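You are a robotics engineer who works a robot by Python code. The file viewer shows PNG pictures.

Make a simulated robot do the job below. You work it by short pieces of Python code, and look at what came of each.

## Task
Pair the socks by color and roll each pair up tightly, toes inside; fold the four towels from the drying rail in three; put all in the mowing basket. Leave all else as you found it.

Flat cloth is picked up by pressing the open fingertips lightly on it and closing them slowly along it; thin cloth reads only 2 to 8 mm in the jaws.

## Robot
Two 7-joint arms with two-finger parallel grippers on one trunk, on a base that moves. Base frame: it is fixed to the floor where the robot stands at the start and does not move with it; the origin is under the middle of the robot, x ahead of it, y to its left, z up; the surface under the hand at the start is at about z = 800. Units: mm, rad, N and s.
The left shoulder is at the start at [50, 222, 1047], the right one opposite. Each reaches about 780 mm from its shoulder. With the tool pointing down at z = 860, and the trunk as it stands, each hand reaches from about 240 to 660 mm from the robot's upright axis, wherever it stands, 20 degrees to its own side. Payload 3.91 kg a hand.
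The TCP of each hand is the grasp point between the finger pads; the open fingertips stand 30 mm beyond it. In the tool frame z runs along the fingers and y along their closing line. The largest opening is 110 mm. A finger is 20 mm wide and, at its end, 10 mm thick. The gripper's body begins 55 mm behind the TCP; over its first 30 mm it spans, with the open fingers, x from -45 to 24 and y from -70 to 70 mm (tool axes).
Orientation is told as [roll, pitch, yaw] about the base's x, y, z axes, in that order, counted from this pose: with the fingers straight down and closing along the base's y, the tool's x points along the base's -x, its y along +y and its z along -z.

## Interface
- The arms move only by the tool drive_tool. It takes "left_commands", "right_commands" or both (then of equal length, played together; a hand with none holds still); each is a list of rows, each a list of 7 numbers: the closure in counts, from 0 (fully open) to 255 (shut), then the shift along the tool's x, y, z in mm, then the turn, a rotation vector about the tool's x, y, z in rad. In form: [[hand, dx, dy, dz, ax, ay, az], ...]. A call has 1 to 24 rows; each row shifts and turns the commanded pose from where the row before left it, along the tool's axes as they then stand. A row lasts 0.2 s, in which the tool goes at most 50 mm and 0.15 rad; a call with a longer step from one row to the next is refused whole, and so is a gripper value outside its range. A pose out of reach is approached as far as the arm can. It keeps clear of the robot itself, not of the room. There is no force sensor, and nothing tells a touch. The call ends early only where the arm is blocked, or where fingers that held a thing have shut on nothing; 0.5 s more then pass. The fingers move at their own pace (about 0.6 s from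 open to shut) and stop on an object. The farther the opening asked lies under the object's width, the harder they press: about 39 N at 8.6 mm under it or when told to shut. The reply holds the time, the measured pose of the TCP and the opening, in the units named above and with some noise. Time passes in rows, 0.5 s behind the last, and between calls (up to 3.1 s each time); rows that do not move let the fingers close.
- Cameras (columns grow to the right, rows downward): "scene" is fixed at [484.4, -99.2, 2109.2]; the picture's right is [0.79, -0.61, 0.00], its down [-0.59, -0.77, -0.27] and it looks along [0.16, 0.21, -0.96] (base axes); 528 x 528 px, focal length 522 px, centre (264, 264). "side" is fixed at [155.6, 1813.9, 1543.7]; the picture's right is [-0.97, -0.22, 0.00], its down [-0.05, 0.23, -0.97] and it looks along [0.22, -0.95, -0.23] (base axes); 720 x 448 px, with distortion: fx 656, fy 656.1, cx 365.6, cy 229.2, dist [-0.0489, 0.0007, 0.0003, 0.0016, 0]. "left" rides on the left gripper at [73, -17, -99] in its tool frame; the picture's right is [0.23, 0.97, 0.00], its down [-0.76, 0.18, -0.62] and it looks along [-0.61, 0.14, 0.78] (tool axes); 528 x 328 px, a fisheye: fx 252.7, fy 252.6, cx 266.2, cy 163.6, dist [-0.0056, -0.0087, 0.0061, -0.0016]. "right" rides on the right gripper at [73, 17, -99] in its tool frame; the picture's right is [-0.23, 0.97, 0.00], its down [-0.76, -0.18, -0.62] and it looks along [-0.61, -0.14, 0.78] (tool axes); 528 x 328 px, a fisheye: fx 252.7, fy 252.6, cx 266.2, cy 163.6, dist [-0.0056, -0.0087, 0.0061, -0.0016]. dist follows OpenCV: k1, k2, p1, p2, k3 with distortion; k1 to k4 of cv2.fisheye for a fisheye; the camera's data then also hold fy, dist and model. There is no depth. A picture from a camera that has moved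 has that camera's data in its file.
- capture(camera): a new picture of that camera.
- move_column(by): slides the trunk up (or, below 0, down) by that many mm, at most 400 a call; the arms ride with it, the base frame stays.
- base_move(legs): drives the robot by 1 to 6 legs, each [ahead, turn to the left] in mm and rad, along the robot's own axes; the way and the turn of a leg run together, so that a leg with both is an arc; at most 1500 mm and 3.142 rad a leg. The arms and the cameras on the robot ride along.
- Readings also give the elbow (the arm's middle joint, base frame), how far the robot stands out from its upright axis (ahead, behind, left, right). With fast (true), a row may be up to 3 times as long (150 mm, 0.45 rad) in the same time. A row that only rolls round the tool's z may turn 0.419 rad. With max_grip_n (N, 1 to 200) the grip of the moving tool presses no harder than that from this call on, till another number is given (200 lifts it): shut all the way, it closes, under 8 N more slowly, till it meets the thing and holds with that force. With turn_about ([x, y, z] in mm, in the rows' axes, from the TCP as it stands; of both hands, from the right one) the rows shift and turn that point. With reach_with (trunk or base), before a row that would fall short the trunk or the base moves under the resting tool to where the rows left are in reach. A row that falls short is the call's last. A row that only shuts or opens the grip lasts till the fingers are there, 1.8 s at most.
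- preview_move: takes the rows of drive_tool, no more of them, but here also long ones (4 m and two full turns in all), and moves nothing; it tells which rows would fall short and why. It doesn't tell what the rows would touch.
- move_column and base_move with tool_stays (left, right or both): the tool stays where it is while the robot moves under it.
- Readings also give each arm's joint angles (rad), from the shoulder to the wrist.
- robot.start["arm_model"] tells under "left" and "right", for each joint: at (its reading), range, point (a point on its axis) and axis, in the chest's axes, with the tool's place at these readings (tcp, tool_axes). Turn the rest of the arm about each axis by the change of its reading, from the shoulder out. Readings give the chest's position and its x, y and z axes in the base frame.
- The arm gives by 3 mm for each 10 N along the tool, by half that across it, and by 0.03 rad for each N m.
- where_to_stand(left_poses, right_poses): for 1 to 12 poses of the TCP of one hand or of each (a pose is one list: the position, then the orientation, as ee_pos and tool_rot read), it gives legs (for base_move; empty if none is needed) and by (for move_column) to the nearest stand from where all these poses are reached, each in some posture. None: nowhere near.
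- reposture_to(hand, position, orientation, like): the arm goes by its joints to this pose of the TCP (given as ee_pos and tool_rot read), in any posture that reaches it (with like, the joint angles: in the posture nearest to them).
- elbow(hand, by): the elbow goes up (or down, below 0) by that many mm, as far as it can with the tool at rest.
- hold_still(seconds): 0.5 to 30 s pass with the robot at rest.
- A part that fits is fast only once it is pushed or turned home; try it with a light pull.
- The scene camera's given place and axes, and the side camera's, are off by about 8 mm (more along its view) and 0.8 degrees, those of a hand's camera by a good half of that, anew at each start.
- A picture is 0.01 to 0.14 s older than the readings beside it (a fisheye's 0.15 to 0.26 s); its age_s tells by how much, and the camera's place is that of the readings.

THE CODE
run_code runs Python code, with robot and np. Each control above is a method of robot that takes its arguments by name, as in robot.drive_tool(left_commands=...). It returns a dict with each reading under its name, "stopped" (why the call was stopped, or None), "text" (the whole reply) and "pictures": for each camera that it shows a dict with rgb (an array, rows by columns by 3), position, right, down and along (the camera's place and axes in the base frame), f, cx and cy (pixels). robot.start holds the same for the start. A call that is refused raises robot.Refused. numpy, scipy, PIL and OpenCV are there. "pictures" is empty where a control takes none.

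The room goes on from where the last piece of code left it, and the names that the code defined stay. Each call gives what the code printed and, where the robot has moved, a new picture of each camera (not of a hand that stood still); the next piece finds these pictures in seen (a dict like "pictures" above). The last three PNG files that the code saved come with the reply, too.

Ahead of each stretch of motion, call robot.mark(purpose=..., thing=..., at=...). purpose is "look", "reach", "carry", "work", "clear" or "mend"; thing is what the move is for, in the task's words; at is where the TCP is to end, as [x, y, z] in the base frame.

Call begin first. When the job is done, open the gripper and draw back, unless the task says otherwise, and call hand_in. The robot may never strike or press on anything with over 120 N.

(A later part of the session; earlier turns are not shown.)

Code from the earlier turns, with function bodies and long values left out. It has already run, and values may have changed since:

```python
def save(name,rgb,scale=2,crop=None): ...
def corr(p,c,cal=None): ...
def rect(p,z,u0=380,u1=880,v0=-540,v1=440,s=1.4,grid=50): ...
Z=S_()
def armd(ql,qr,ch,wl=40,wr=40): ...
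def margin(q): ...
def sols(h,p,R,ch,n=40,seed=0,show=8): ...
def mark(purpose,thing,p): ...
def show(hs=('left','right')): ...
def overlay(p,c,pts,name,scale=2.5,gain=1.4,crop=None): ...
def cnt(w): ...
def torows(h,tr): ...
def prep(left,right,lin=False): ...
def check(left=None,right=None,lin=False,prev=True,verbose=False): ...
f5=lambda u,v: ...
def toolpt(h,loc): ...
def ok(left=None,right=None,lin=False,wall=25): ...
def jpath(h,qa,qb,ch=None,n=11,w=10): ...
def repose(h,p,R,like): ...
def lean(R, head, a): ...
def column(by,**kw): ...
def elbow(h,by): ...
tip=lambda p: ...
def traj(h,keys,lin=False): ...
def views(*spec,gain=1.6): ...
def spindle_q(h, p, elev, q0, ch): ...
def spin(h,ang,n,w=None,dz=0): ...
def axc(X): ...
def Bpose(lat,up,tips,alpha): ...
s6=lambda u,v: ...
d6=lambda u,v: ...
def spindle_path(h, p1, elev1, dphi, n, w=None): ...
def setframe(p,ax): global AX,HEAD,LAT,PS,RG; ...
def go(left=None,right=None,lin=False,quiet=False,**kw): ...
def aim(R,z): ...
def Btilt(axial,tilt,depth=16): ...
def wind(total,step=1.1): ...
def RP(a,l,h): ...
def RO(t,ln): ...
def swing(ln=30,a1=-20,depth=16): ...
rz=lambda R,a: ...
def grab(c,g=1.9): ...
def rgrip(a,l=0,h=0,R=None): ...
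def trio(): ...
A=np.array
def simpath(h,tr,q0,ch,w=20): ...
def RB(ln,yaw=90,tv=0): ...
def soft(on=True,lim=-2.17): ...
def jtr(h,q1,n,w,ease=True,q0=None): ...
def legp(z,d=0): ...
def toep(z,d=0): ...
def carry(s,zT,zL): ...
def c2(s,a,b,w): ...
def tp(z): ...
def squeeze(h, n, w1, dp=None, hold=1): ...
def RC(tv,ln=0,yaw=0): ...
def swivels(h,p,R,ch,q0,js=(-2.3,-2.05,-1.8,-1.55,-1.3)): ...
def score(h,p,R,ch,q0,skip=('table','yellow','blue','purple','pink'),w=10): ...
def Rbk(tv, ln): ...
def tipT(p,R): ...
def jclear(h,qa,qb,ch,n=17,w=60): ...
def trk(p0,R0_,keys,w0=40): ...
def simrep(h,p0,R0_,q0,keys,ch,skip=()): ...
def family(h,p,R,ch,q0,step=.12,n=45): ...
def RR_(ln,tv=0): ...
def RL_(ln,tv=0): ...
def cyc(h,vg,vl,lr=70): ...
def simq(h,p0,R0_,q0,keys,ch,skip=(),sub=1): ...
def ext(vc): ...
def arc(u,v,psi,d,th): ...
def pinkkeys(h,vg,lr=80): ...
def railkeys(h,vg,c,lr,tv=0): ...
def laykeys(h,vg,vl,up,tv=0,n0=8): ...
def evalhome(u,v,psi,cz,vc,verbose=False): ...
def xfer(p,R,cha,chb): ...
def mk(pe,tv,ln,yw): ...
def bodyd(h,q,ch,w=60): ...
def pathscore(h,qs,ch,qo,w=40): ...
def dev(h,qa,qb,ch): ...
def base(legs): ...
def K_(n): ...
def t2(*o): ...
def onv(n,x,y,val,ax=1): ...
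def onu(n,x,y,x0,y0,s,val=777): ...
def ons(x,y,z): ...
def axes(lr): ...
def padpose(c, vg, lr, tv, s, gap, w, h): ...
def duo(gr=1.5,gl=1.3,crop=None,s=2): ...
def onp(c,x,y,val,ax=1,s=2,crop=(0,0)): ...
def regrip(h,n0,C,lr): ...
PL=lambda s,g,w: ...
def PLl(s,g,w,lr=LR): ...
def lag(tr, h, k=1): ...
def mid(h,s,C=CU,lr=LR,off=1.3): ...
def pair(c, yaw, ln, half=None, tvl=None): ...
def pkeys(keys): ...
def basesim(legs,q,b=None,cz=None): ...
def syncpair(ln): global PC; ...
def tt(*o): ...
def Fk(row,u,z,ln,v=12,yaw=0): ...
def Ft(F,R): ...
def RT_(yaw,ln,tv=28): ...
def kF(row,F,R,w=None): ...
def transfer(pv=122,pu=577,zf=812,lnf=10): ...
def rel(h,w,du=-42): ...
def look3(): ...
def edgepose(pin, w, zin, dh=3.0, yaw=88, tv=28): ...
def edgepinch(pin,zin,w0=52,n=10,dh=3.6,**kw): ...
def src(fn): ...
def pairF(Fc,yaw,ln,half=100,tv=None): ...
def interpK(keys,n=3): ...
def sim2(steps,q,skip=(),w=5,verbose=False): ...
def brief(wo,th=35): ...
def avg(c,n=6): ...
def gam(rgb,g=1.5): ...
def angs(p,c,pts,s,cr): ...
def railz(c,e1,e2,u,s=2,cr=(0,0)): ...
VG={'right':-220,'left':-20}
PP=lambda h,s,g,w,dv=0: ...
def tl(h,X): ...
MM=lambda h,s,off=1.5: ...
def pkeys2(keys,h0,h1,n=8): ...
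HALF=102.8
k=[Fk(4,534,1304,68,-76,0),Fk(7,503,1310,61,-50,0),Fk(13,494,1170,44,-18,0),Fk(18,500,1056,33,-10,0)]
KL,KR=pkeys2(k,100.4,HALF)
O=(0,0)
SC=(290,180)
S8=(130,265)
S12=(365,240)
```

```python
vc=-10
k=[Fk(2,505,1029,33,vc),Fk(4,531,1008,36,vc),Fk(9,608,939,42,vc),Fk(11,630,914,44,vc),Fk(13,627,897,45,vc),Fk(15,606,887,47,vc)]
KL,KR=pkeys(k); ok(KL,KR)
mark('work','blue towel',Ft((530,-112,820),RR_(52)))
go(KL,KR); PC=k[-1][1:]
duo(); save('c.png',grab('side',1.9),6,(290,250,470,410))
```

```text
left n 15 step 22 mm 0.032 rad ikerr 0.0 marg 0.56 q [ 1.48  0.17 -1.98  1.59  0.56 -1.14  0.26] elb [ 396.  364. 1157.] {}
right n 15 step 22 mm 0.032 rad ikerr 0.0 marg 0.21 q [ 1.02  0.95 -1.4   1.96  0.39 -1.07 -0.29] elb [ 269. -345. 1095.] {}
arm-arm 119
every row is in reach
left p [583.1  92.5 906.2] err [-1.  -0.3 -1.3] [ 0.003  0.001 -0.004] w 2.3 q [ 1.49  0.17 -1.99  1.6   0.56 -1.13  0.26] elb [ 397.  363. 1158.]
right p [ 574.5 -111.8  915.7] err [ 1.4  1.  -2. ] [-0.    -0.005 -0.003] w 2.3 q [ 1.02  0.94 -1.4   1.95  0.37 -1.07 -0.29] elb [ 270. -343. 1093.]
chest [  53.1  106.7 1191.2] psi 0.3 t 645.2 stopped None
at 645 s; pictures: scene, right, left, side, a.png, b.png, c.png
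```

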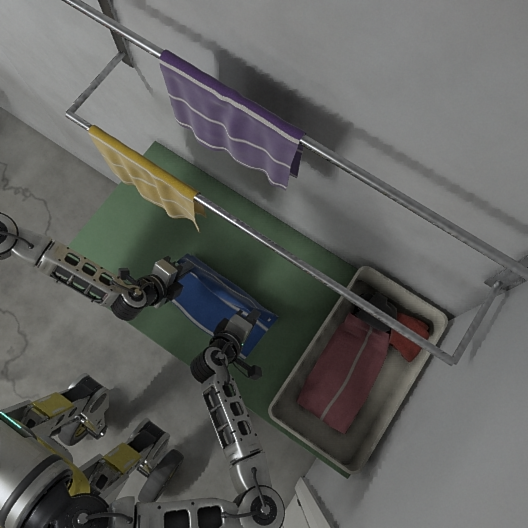

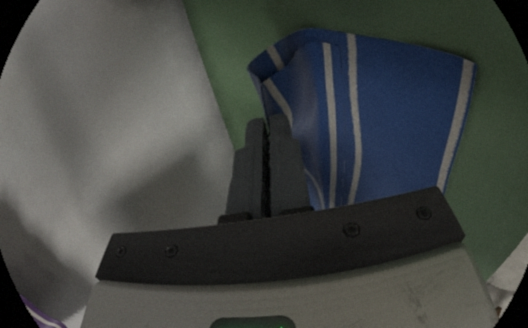

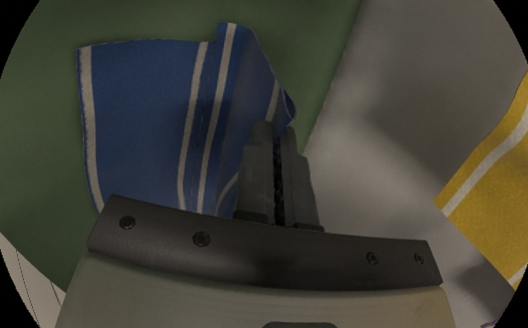

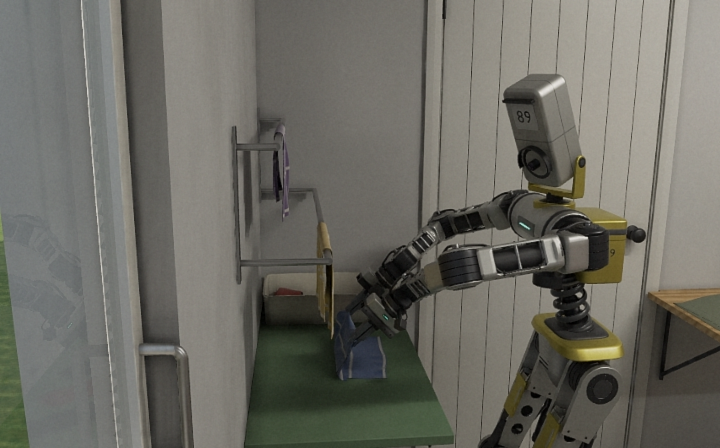

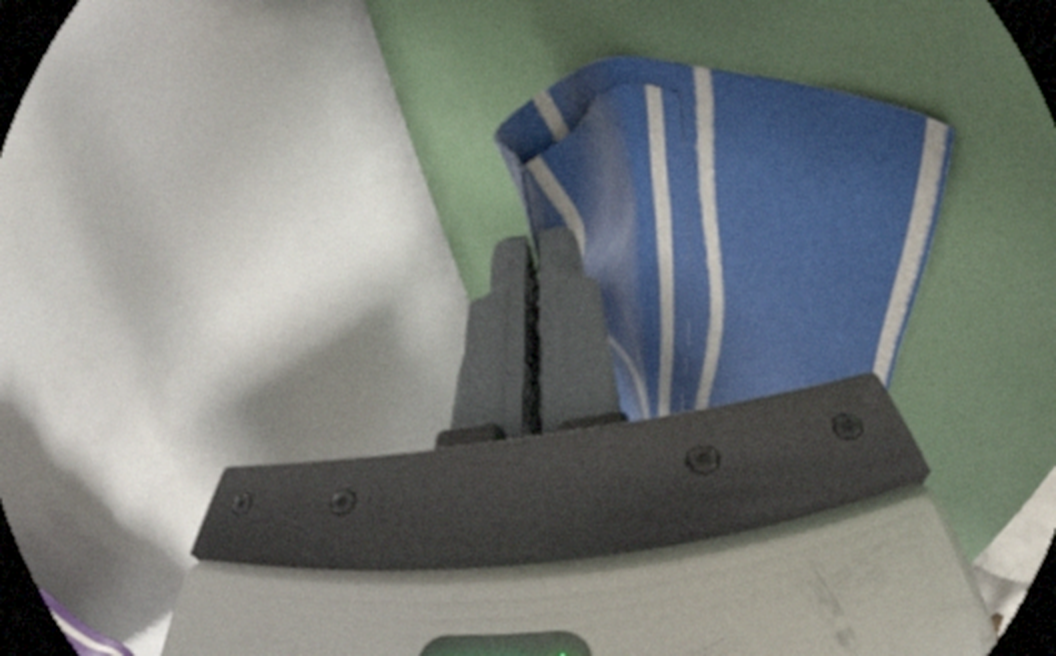

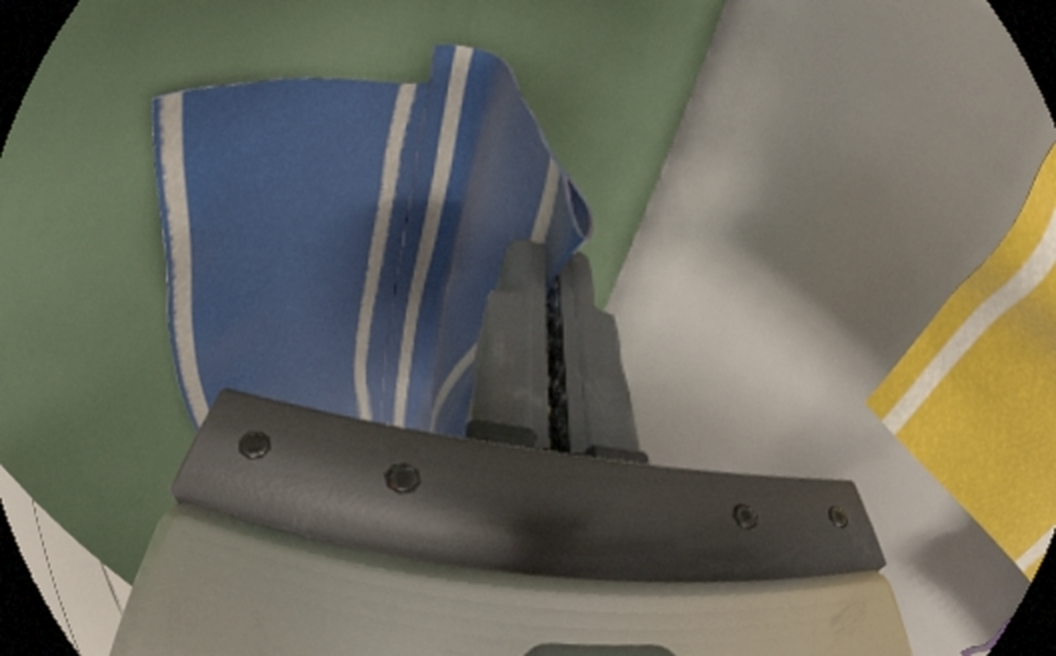

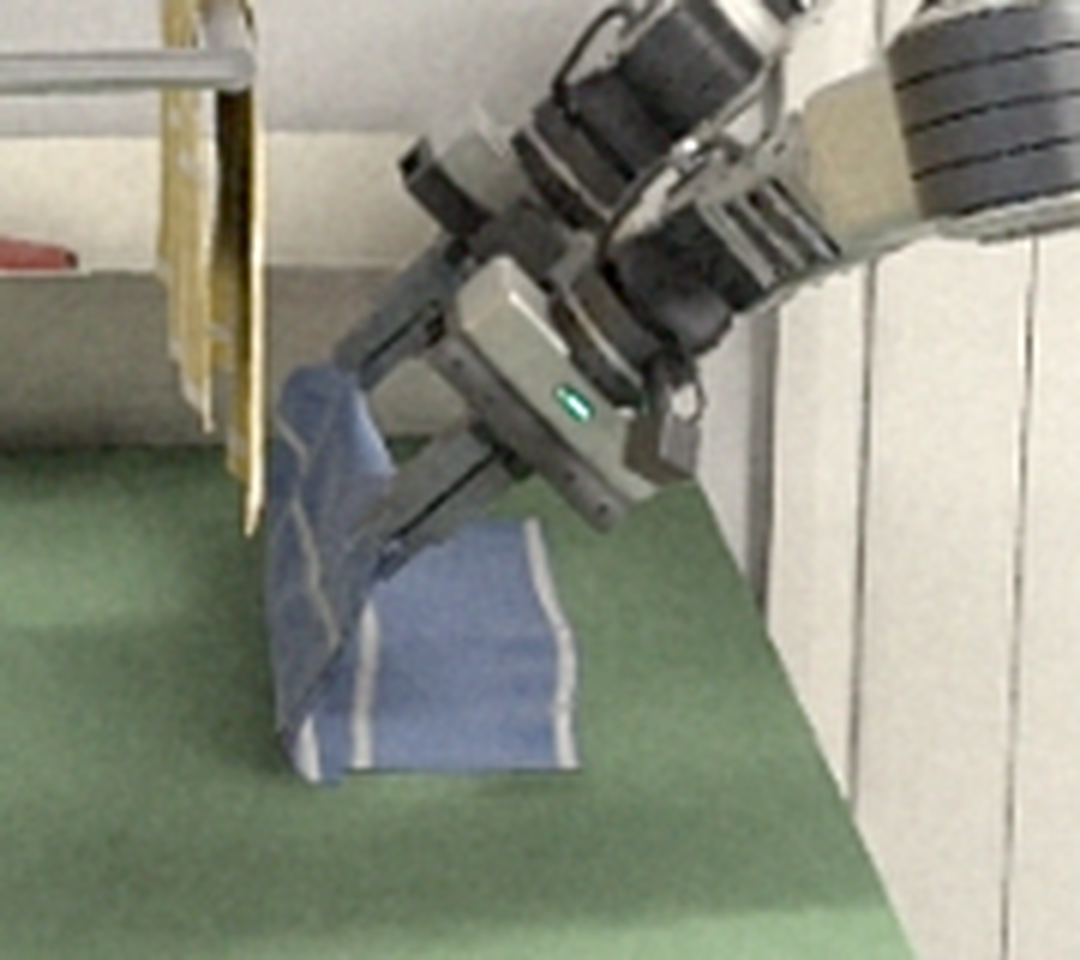

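```python
print('long hem',[onp('right',x,y,802,2) for x,y in((953,127),(925,250),(888,385))],[onp('left',x,y,802,2) for x,y in((152,100),(165,270),(190,420))])
print('s4',[onp('right',x,y,802,2) for x,y in((702,68),(715,270),(703,405))],[onp('left',x,y,802,2) for x,y in((408,85),(372,280),(365,415))])
print('short hem',[onp('right',x,y,804,2) for x,y in((676,88),(688,270),(686,400))],[onp('left',x,y,804,2) for x,y in((437,47),(402,240),(380,400))])
print('s1',[onp('right',x,y,804,2) for x,y in((654,87),(667,270),(663,410))],[onp('left',x,y,804,2) for x,y in((465,47),(425,250),(400,420))])
print({h:(Z.p[h]+30*Z.R[h][:,2]).round() for h in VG})
save('a.png',gam(avg('scene')['rgb'],2),8,(160,240,290,370)); save('b.png',gam(avg('side')['rgb'],2),12,(325,300,395,390))
```

```text
long hem [array([ 494.6, -141.3,  802. ]), array([497.8, -95.8, 802. ]), array([497.7, -29.4, 802. ])] [array([515.6, 132.3, 802. ]), array([510.,  73., 802.]), array([498.7,  -4.7, 802. ])]
s4 [array([ 588.3, -147.7,  802. ]), array([589.1, -55.1, 802. ]), array([596.7,  42.8, 802. ])] [array([609.2, 120.9, 802. ]), array([599.3,  30.1, 802. ]), array([594.3, -70.2, 802. ])]
short hem [array([ 600.2, -139.3,  804. ]), array([603.1, -51.5, 804. ]), array([607.9,  43.3, 804. ])] [array([618.4, 136.2, 804. ]), array([613.4,  48.8, 804. ]), array([604. , -60.2, 804. ])]
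s1 [array([ 610.9, -139.1,  804. ]), array([615.9, -47.2, 804. ]), array([626.7,  64.7, 804. ])] [array([632.1, 135.9, 804. ]), array([627.6,  38.2, 804. ]), array([619.9, -92.8, 804. ])]
{'right': array([ 597., -112.,  895.]), 'left': array([605.,  90., 886.])}
at 645 s; pictures: a.png, b.png
```

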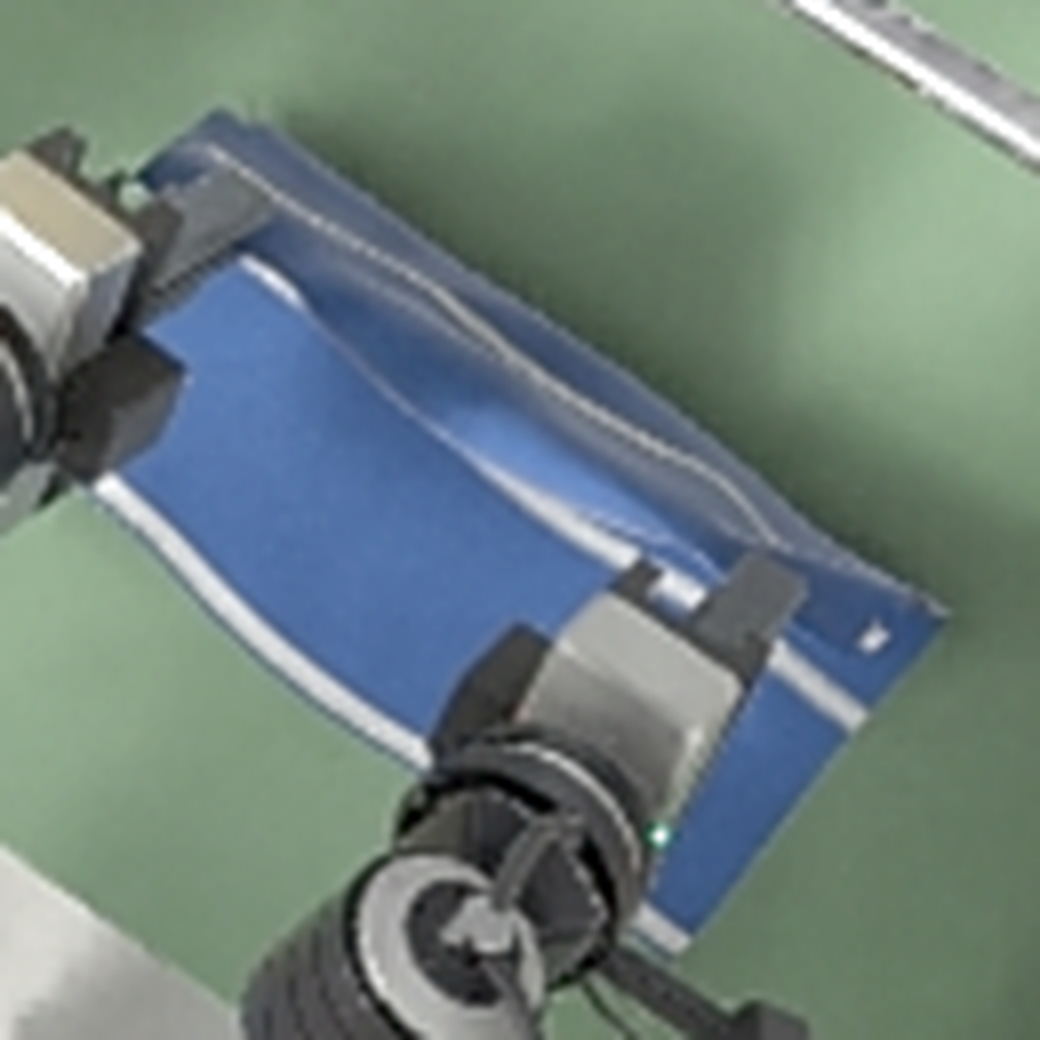

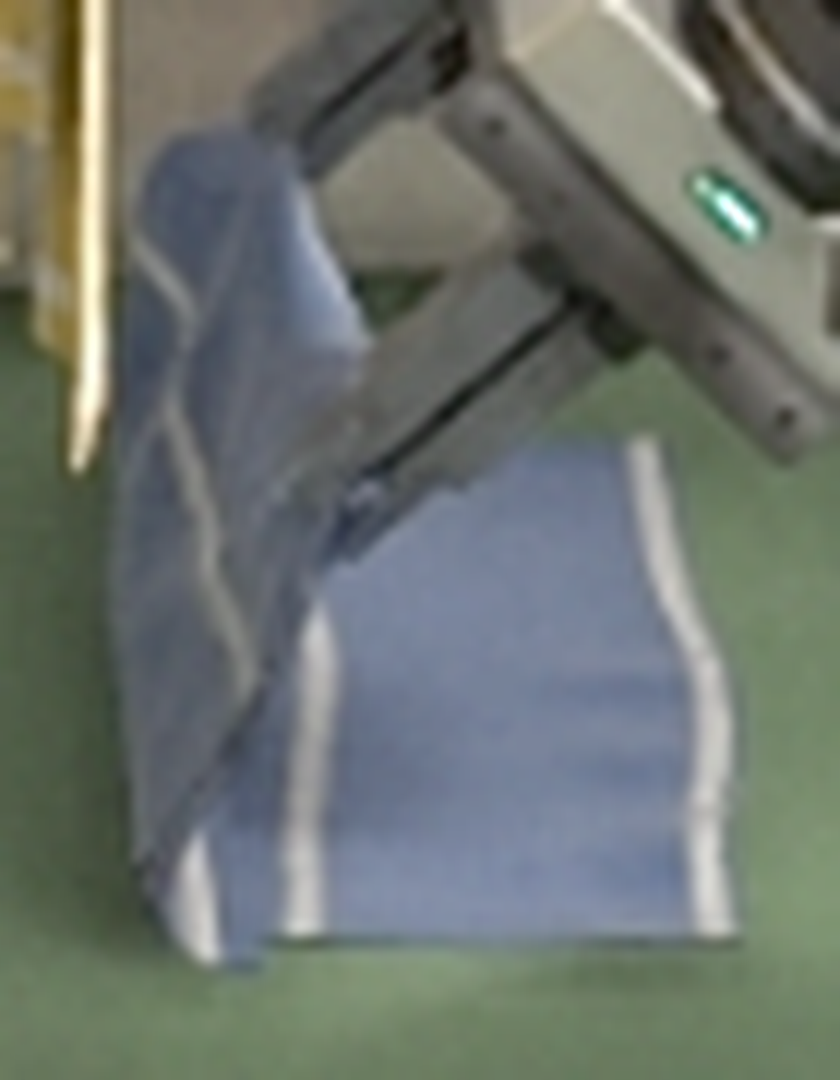

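```python
k=[Fk(3,580,899,49,-9,-2.5),Fk(6,550,878,52,-8,-4)]
KL,KR=pkeys(k); check(KL,KR,prev=False)
go(KL,KR); PC=k[-1][1:]
duo(); save('c.png',gam(avg('side')['rgb'],2),12,(325,300,405,390))
```

```text
left n 6 step 15 mm 0.022 rad ikerr 0.0 marg 0.51 q [ 1.45  0.21 -2.06  1.8   0.34 -1.25  0.4 ] elb [ 393.  374. 1147.] {}
right n 6 step 16 mm 0.022 rad ikerr 0.0 marg 0.33 q [ 0.87  1.01 -1.44  2.19  0.08 -1.23 -0.05] elb [ 241. -356. 1081.] {}
arm-arm 119
left p [532.1  94.1 894.8] err [-1.4 -0.4 -1.7] [ 0.003  0.    -0.002] w 2.3 q [ 1.44  0.21 -2.05  1.8   0.33 -1.26  0.39] elb [ 393.  374. 1143.]
right p [ 508.2 -109.1  903.8] err [ 0.9  0.6 -1.9] [-0.    -0.006  0.002] w 2.3 q [ 0.86  1.01 -1.43  2.18  0.06 -1.23 -0.05] elb [ 240. -356. 1078.]
chest [  53.   106.7 1191.2] psi 0.3 t 646.9 stopped None
at 647 s; pictures: scene, right, left, side, a.png, b.png, c.png
```

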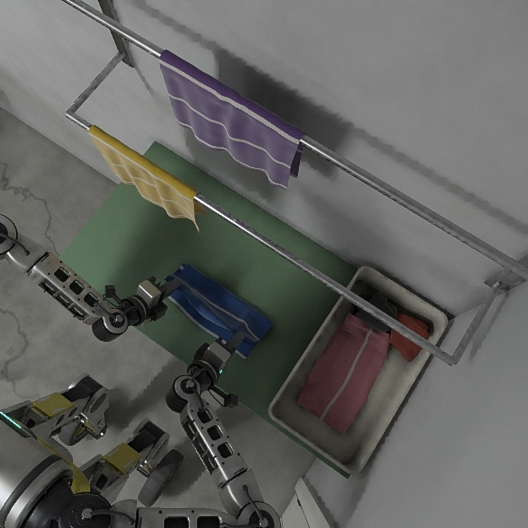

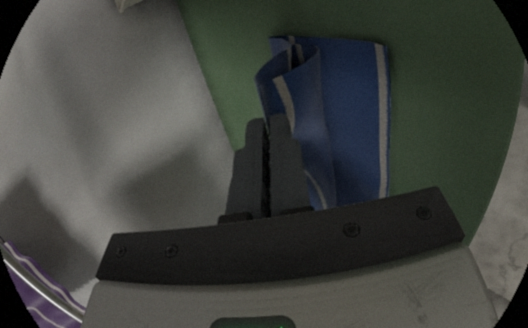

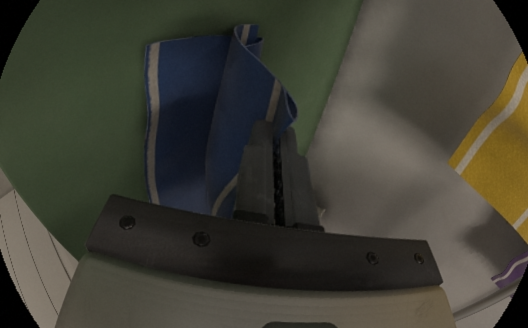

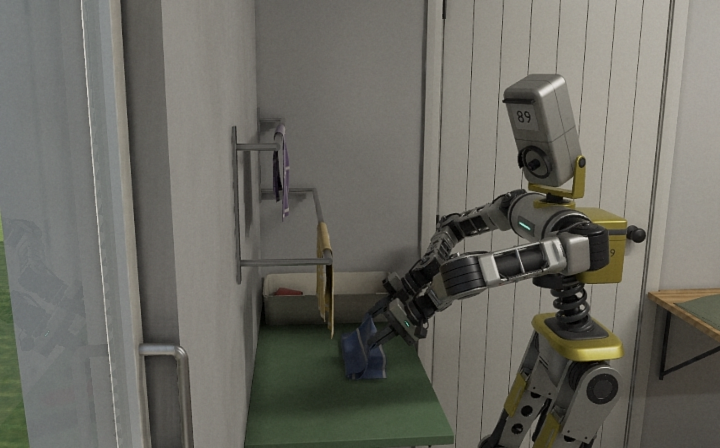

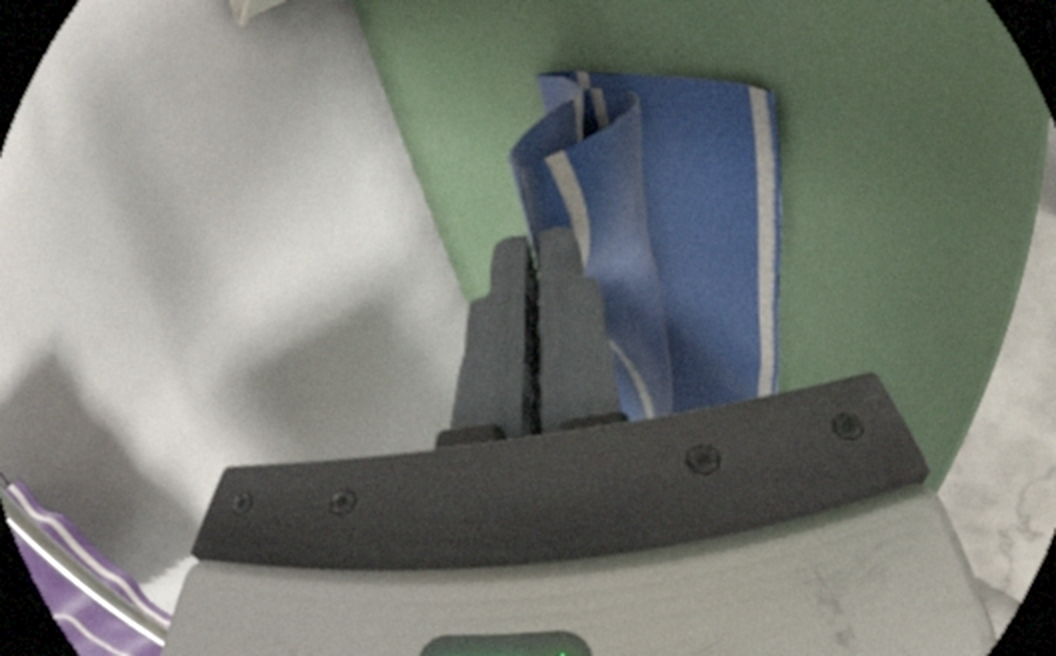

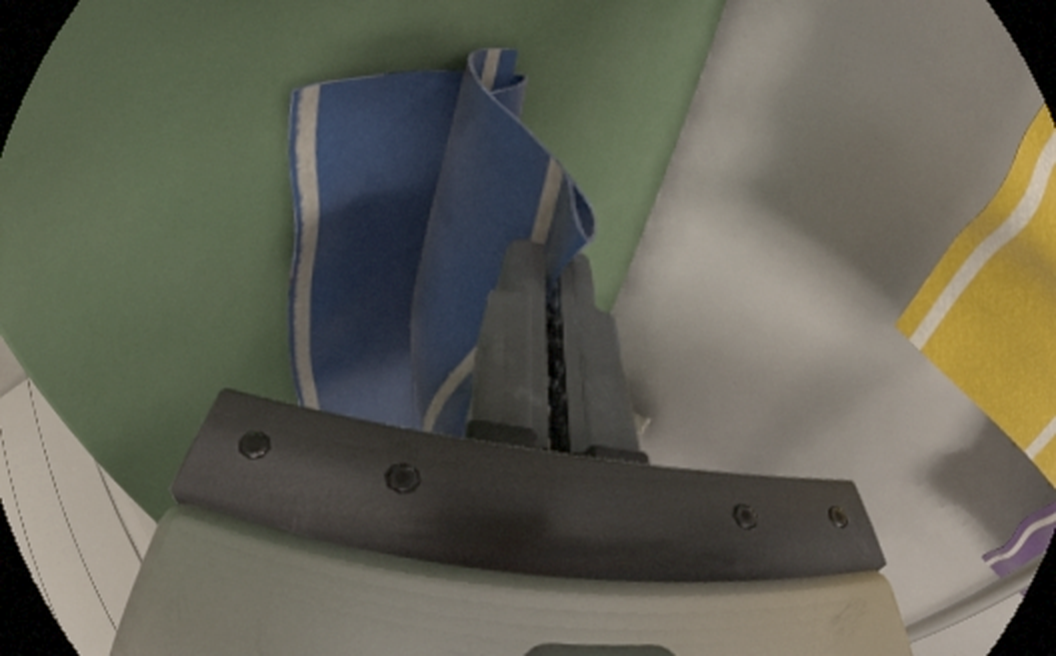

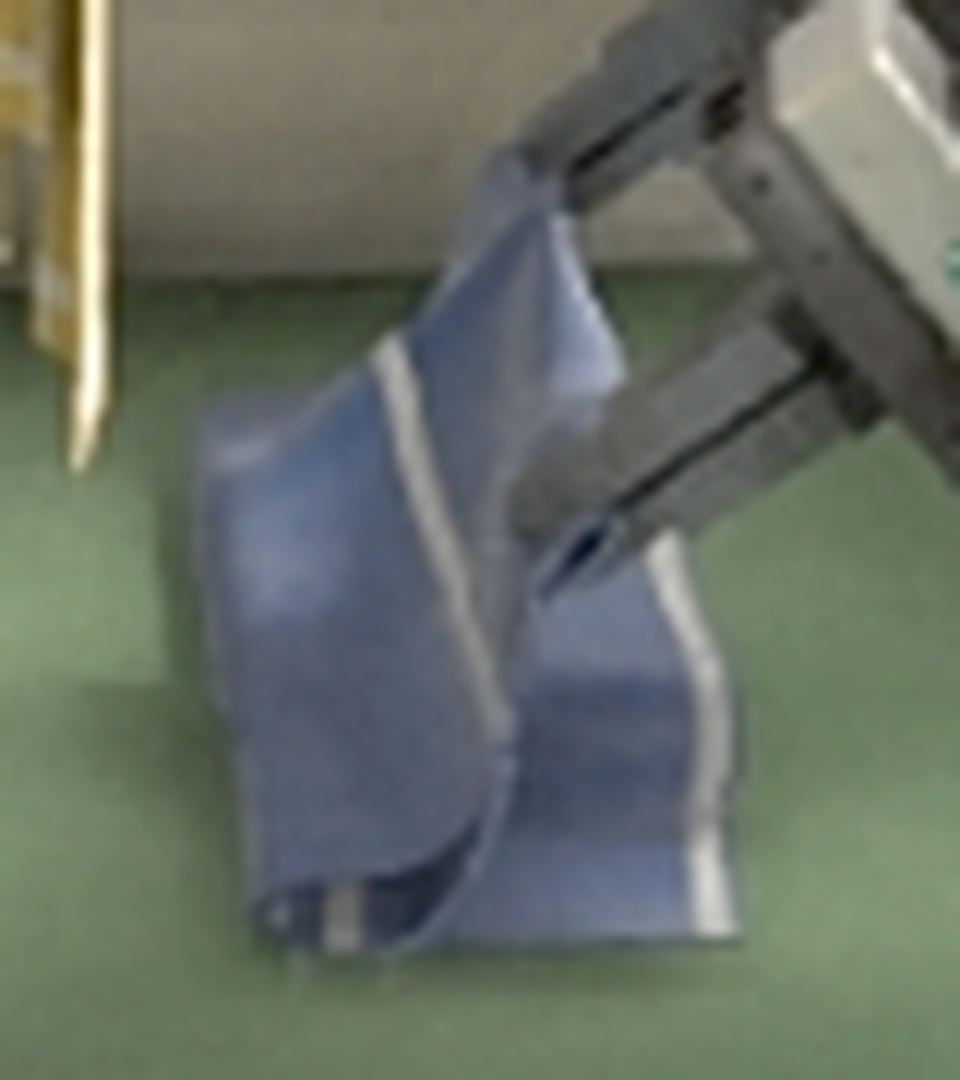

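```python
k=[Fk(3,528,850,53,-8,-4),Fk(5,522,830,54,-8,-4),Fk(7,529,819,54,-8,-4)]
KL,KR=pkeys(k)
KR=[(p+A([-2,0,-8])*min(1,(i+1)/6),R,w) for i,(p,R,w) in enumerate(KR)]
ok(KL,KR)
go(KL,KR); PC=k[-1][1:]
duo(); save('c.png',gam(avg('side')['rgb'],2),12,(325,310,405,390))
```

```text
left n 7 step 13 mm 0.010 rad ikerr 0.1 marg 0.43 q [ 1.3   0.16 -2.14  1.72  0.15 -1.28  0.5 ] elb [ 384.  362. 1101.] {'table': (13, 7)}
right n 7 step 15 mm 0.010 rad ikerr 0.0 marg 0.32 q [ 0.7   0.97 -1.51  2.08 -0.21 -1.17  0.1 ] elb [ 226. -348. 1050.] {'table': (14, 7)}
arm-arm 119
every row is in reach
left p [510.8  94.6 835. ] err [-1.1  0.1 -1.6] [-0.003  0.003 -0.001] w 2.3 q [ 1.31  0.16 -2.15  1.72  0.16 -1.28  0.52] elb [ 385.  361. 1102.]
right p [ 485.5 -109.2  835.8] err [ 2.   0.5 -1.7] [0.    0.    0.004] w 2.3 q [ 0.72  0.96 -1.53  2.07 -0.2  -1.17  0.11] elb [ 229. -348. 1051.]
chest [  52.9  106.8 1190. ] psi 0.3 t 649.0 stopped None
at 649 s; pictures: scene, right, left, side, a.png, b.png, c.png
```

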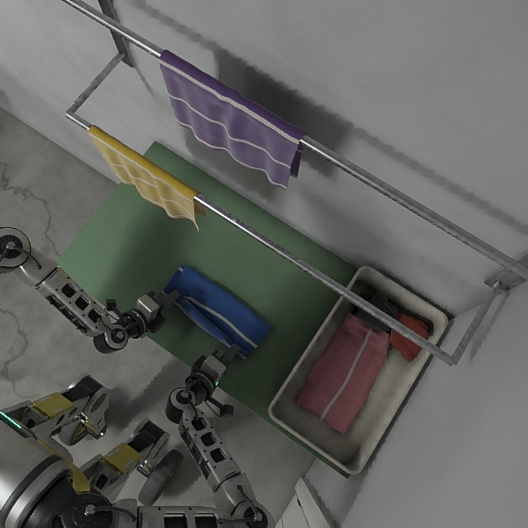

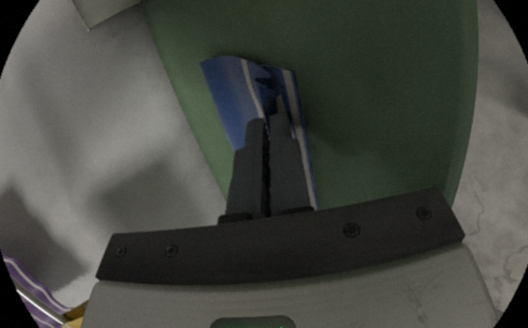

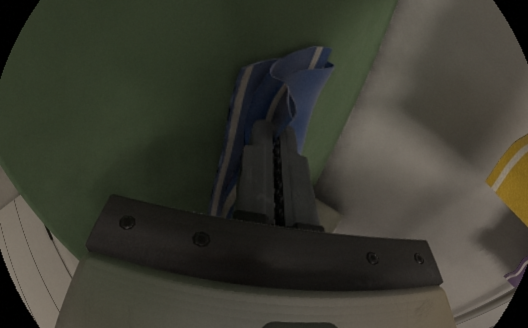

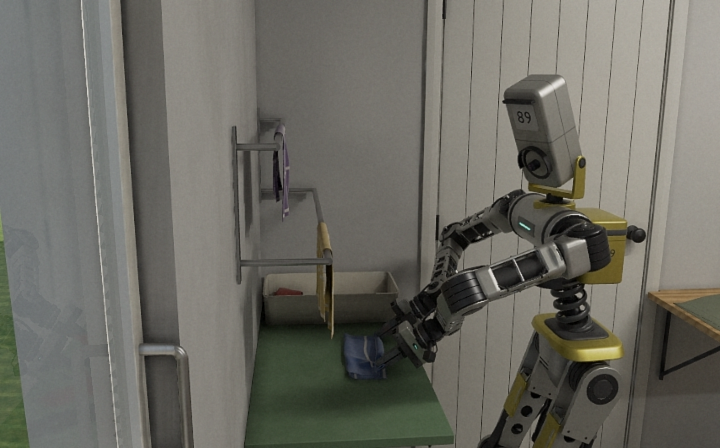

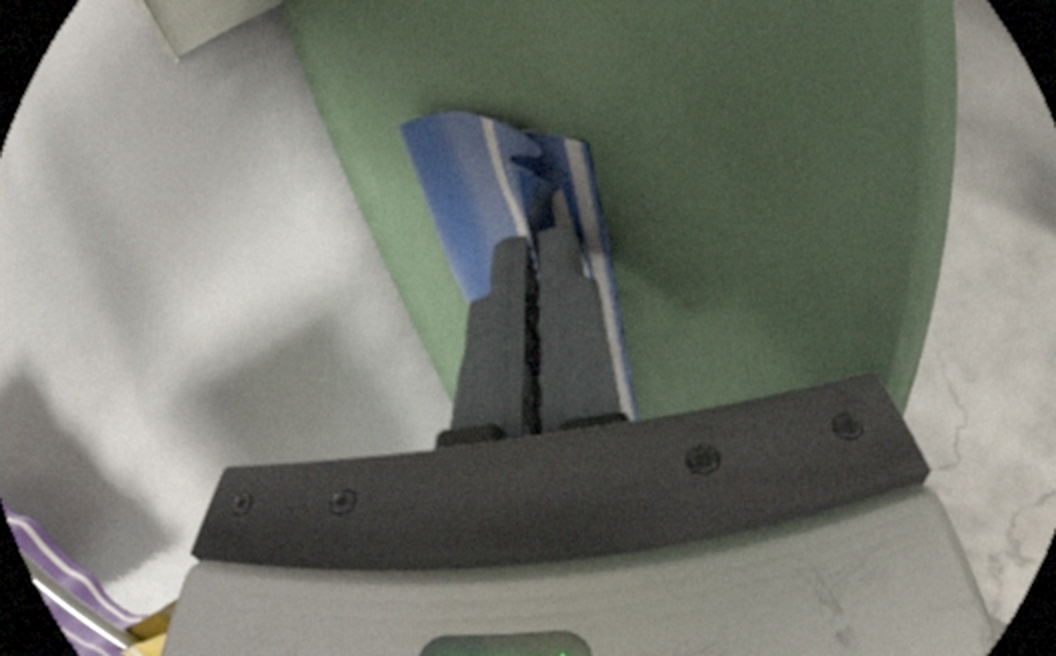

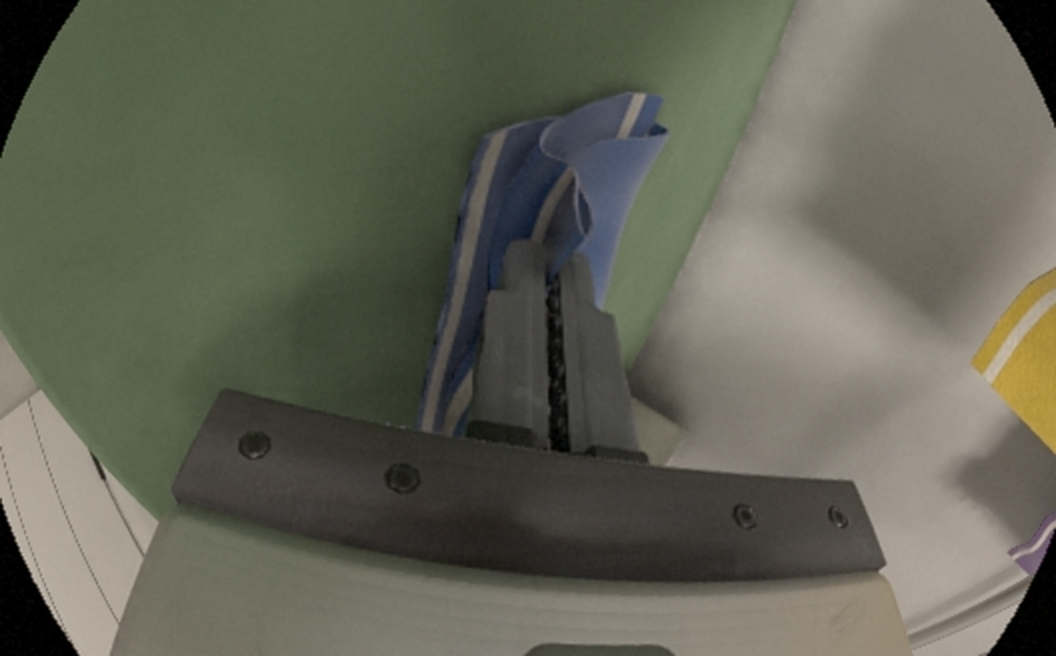

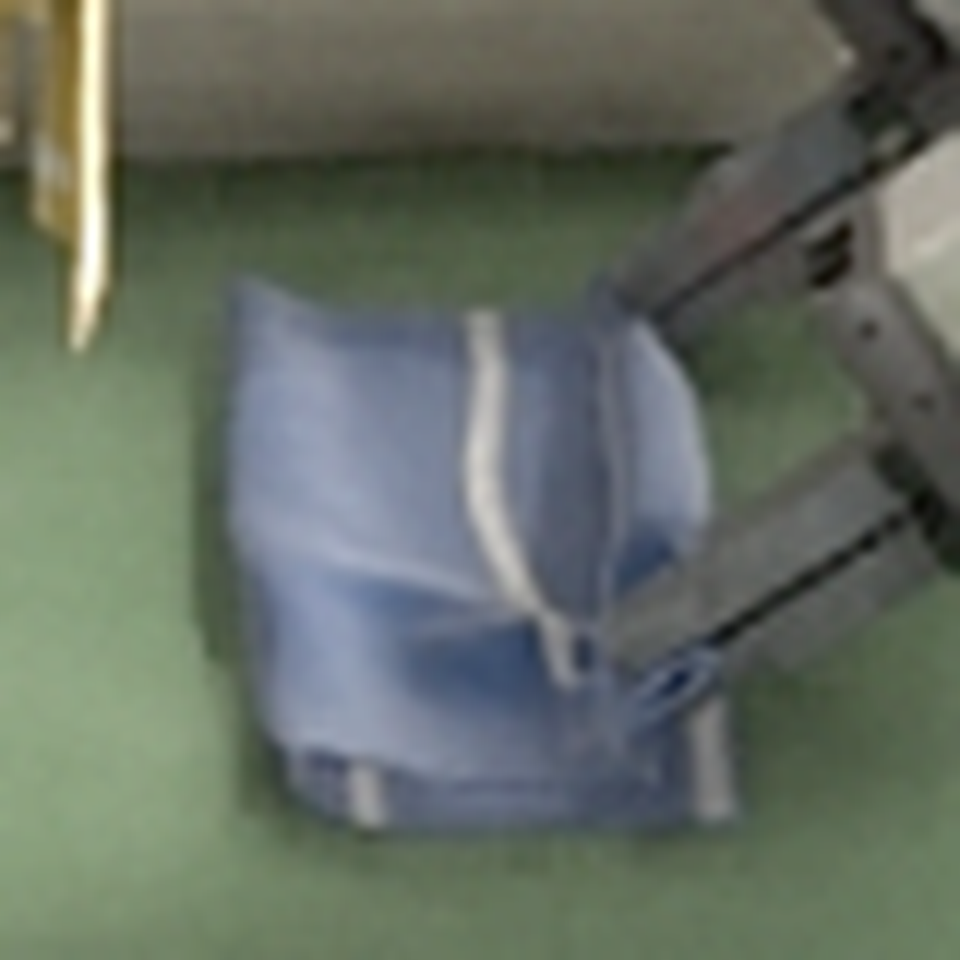

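```python
p=avg('scene',10); save('a.png',np.clip(rect(corr(p,'scene'),812,440,700,-200,180,2.7,50)*1.4,0,255).astype(np.uint8),1)
save('b.png',gam(avg('left',8)['rgb'],2.2),8,(215,30,345,150)); save('c.png',gam(avg('right',8)['rgb'],2.6),8,(190,40,320,150))
print('far L',onp('left',667,130,812,2),'far R',onp('right',402,128,812,2),'inner hem L',onp('left',661,97,804,2))
print({h:(Z.p[h]+30*Z.R[h][:,2]).round() for h in VG})
```

```text
far L [619.5 117.8 812. ] far R [ 600.3 -148.9  812. ] inner hem L [622.2 129.1 804. ]
{'right': array([ 510., -111.,  818.]), 'left': array([535.,  91., 817.])}
at 649 s; pictures: a.png, b.png, c.png
```

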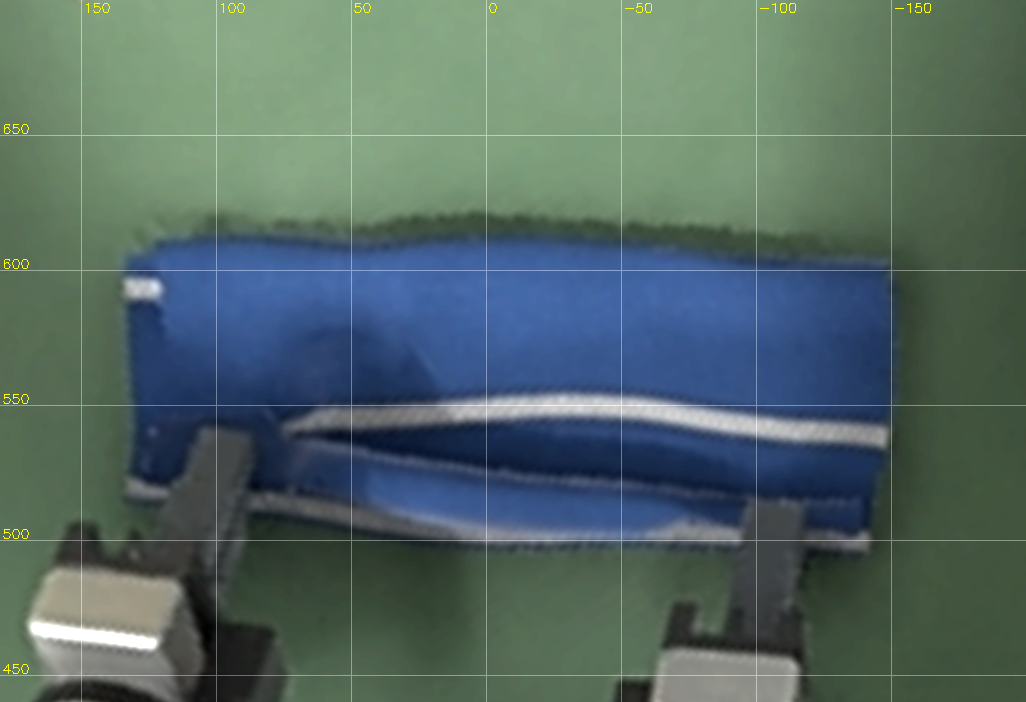

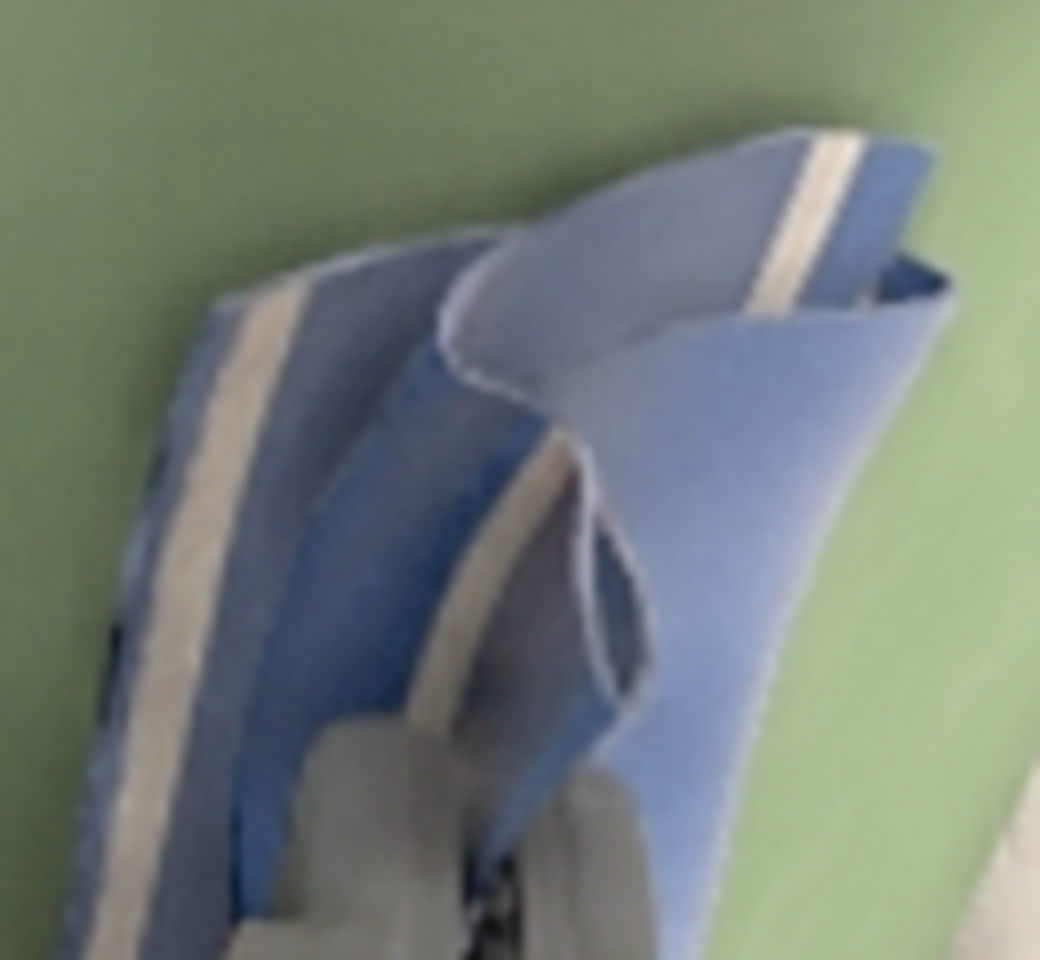

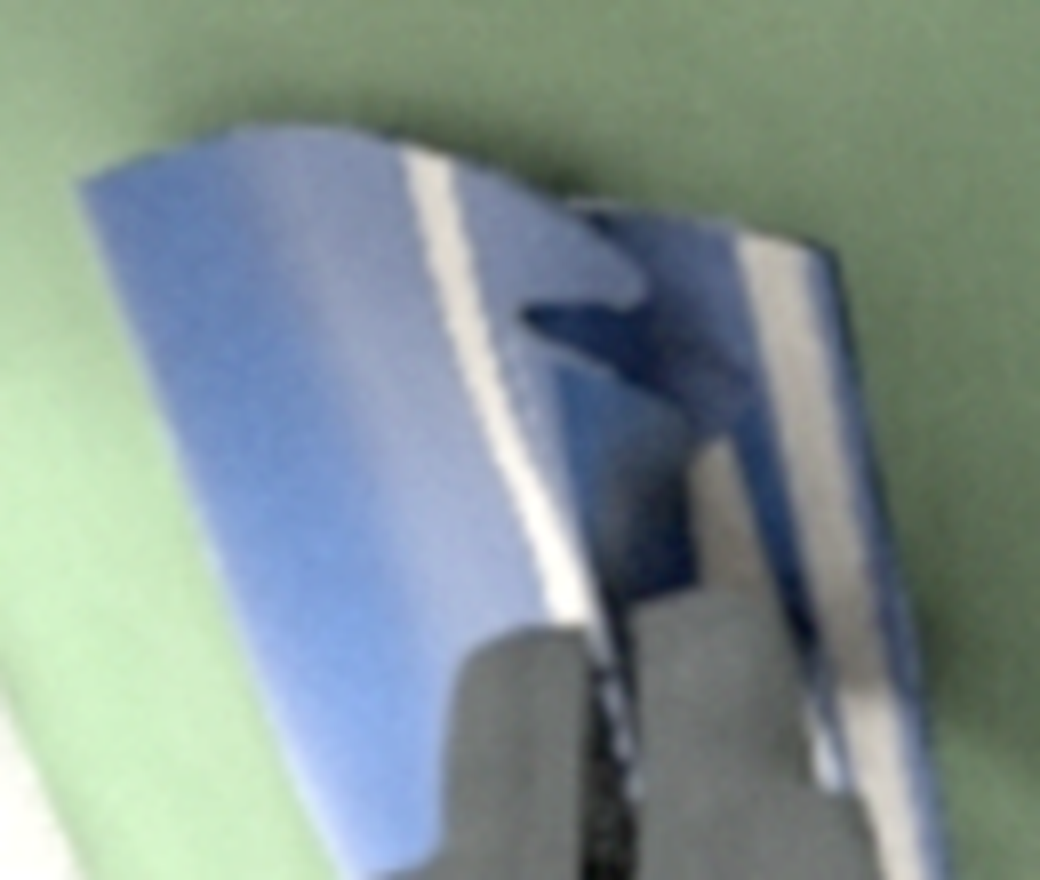

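```python
k=[Fk(3,546,872,50,-8,-4),Fk(6,588,909,41,-8,-4),Fk(9,621,915,35,-8,-4),Fk(12,598,892,40,-8,-4),Fk(15,568,861,46,-8,-4)]
KL,KR=pkeys(k)
KR=[(p+A([-2,0,-8])*max(0,1-(i+1)/3),R,w) for i,(p,R,w) in enumerate(KR)]
ok(KL,KR)
mark('mend','blue towel',Ft((520,-110,820),RR_(54)))
go(KL,KR); PC=k[-1][1:]
duo(); save('c.png',gam(avg('side')['rgb'],2),12,(325,300,405,390))
```

```text
left n 15 step 23 mm 0.059 rad ikerr 0.0 marg 0.44 q [ 1.46  0.19 -2.05  1.68  0.49 -1.12  0.31] elb [ 394.  371. 1149.] {'table': (28, 1)}
right n 15 step 24 mm 0.059 rad ikerr 0.0 marg 0.33 q [ 0.93  0.97 -1.44  2.07  0.26 -1.19 -0.14] elb [ 256. -348. 1082.] {}
arm-arm 119
every row is in reach
left p [552.2  93.9 880.4] err [-1.4 -0.7 -1.4] [ 0.004  0.001 -0.002] w 2.3 q [ 1.45  0.19 -2.04  1.68  0.48 -1.13  0.3 ] elb [ 394.  371. 1147.]
right p [ 529.8 -109.3  889.7] err [ 1.3  0.5 -2.6] [ 0.004 -0.005  0.   ] w 2.3 q [ 0.92  0.96 -1.43  2.06  0.24 -1.18 -0.13] elb [ 255. -348. 1081.]
chest [  53.   106.8 1190.9] psi 0.3 t 652.5 stopped None
at 653 s; pictures: scene, right, left, side, a.png, b.png, c.png
```

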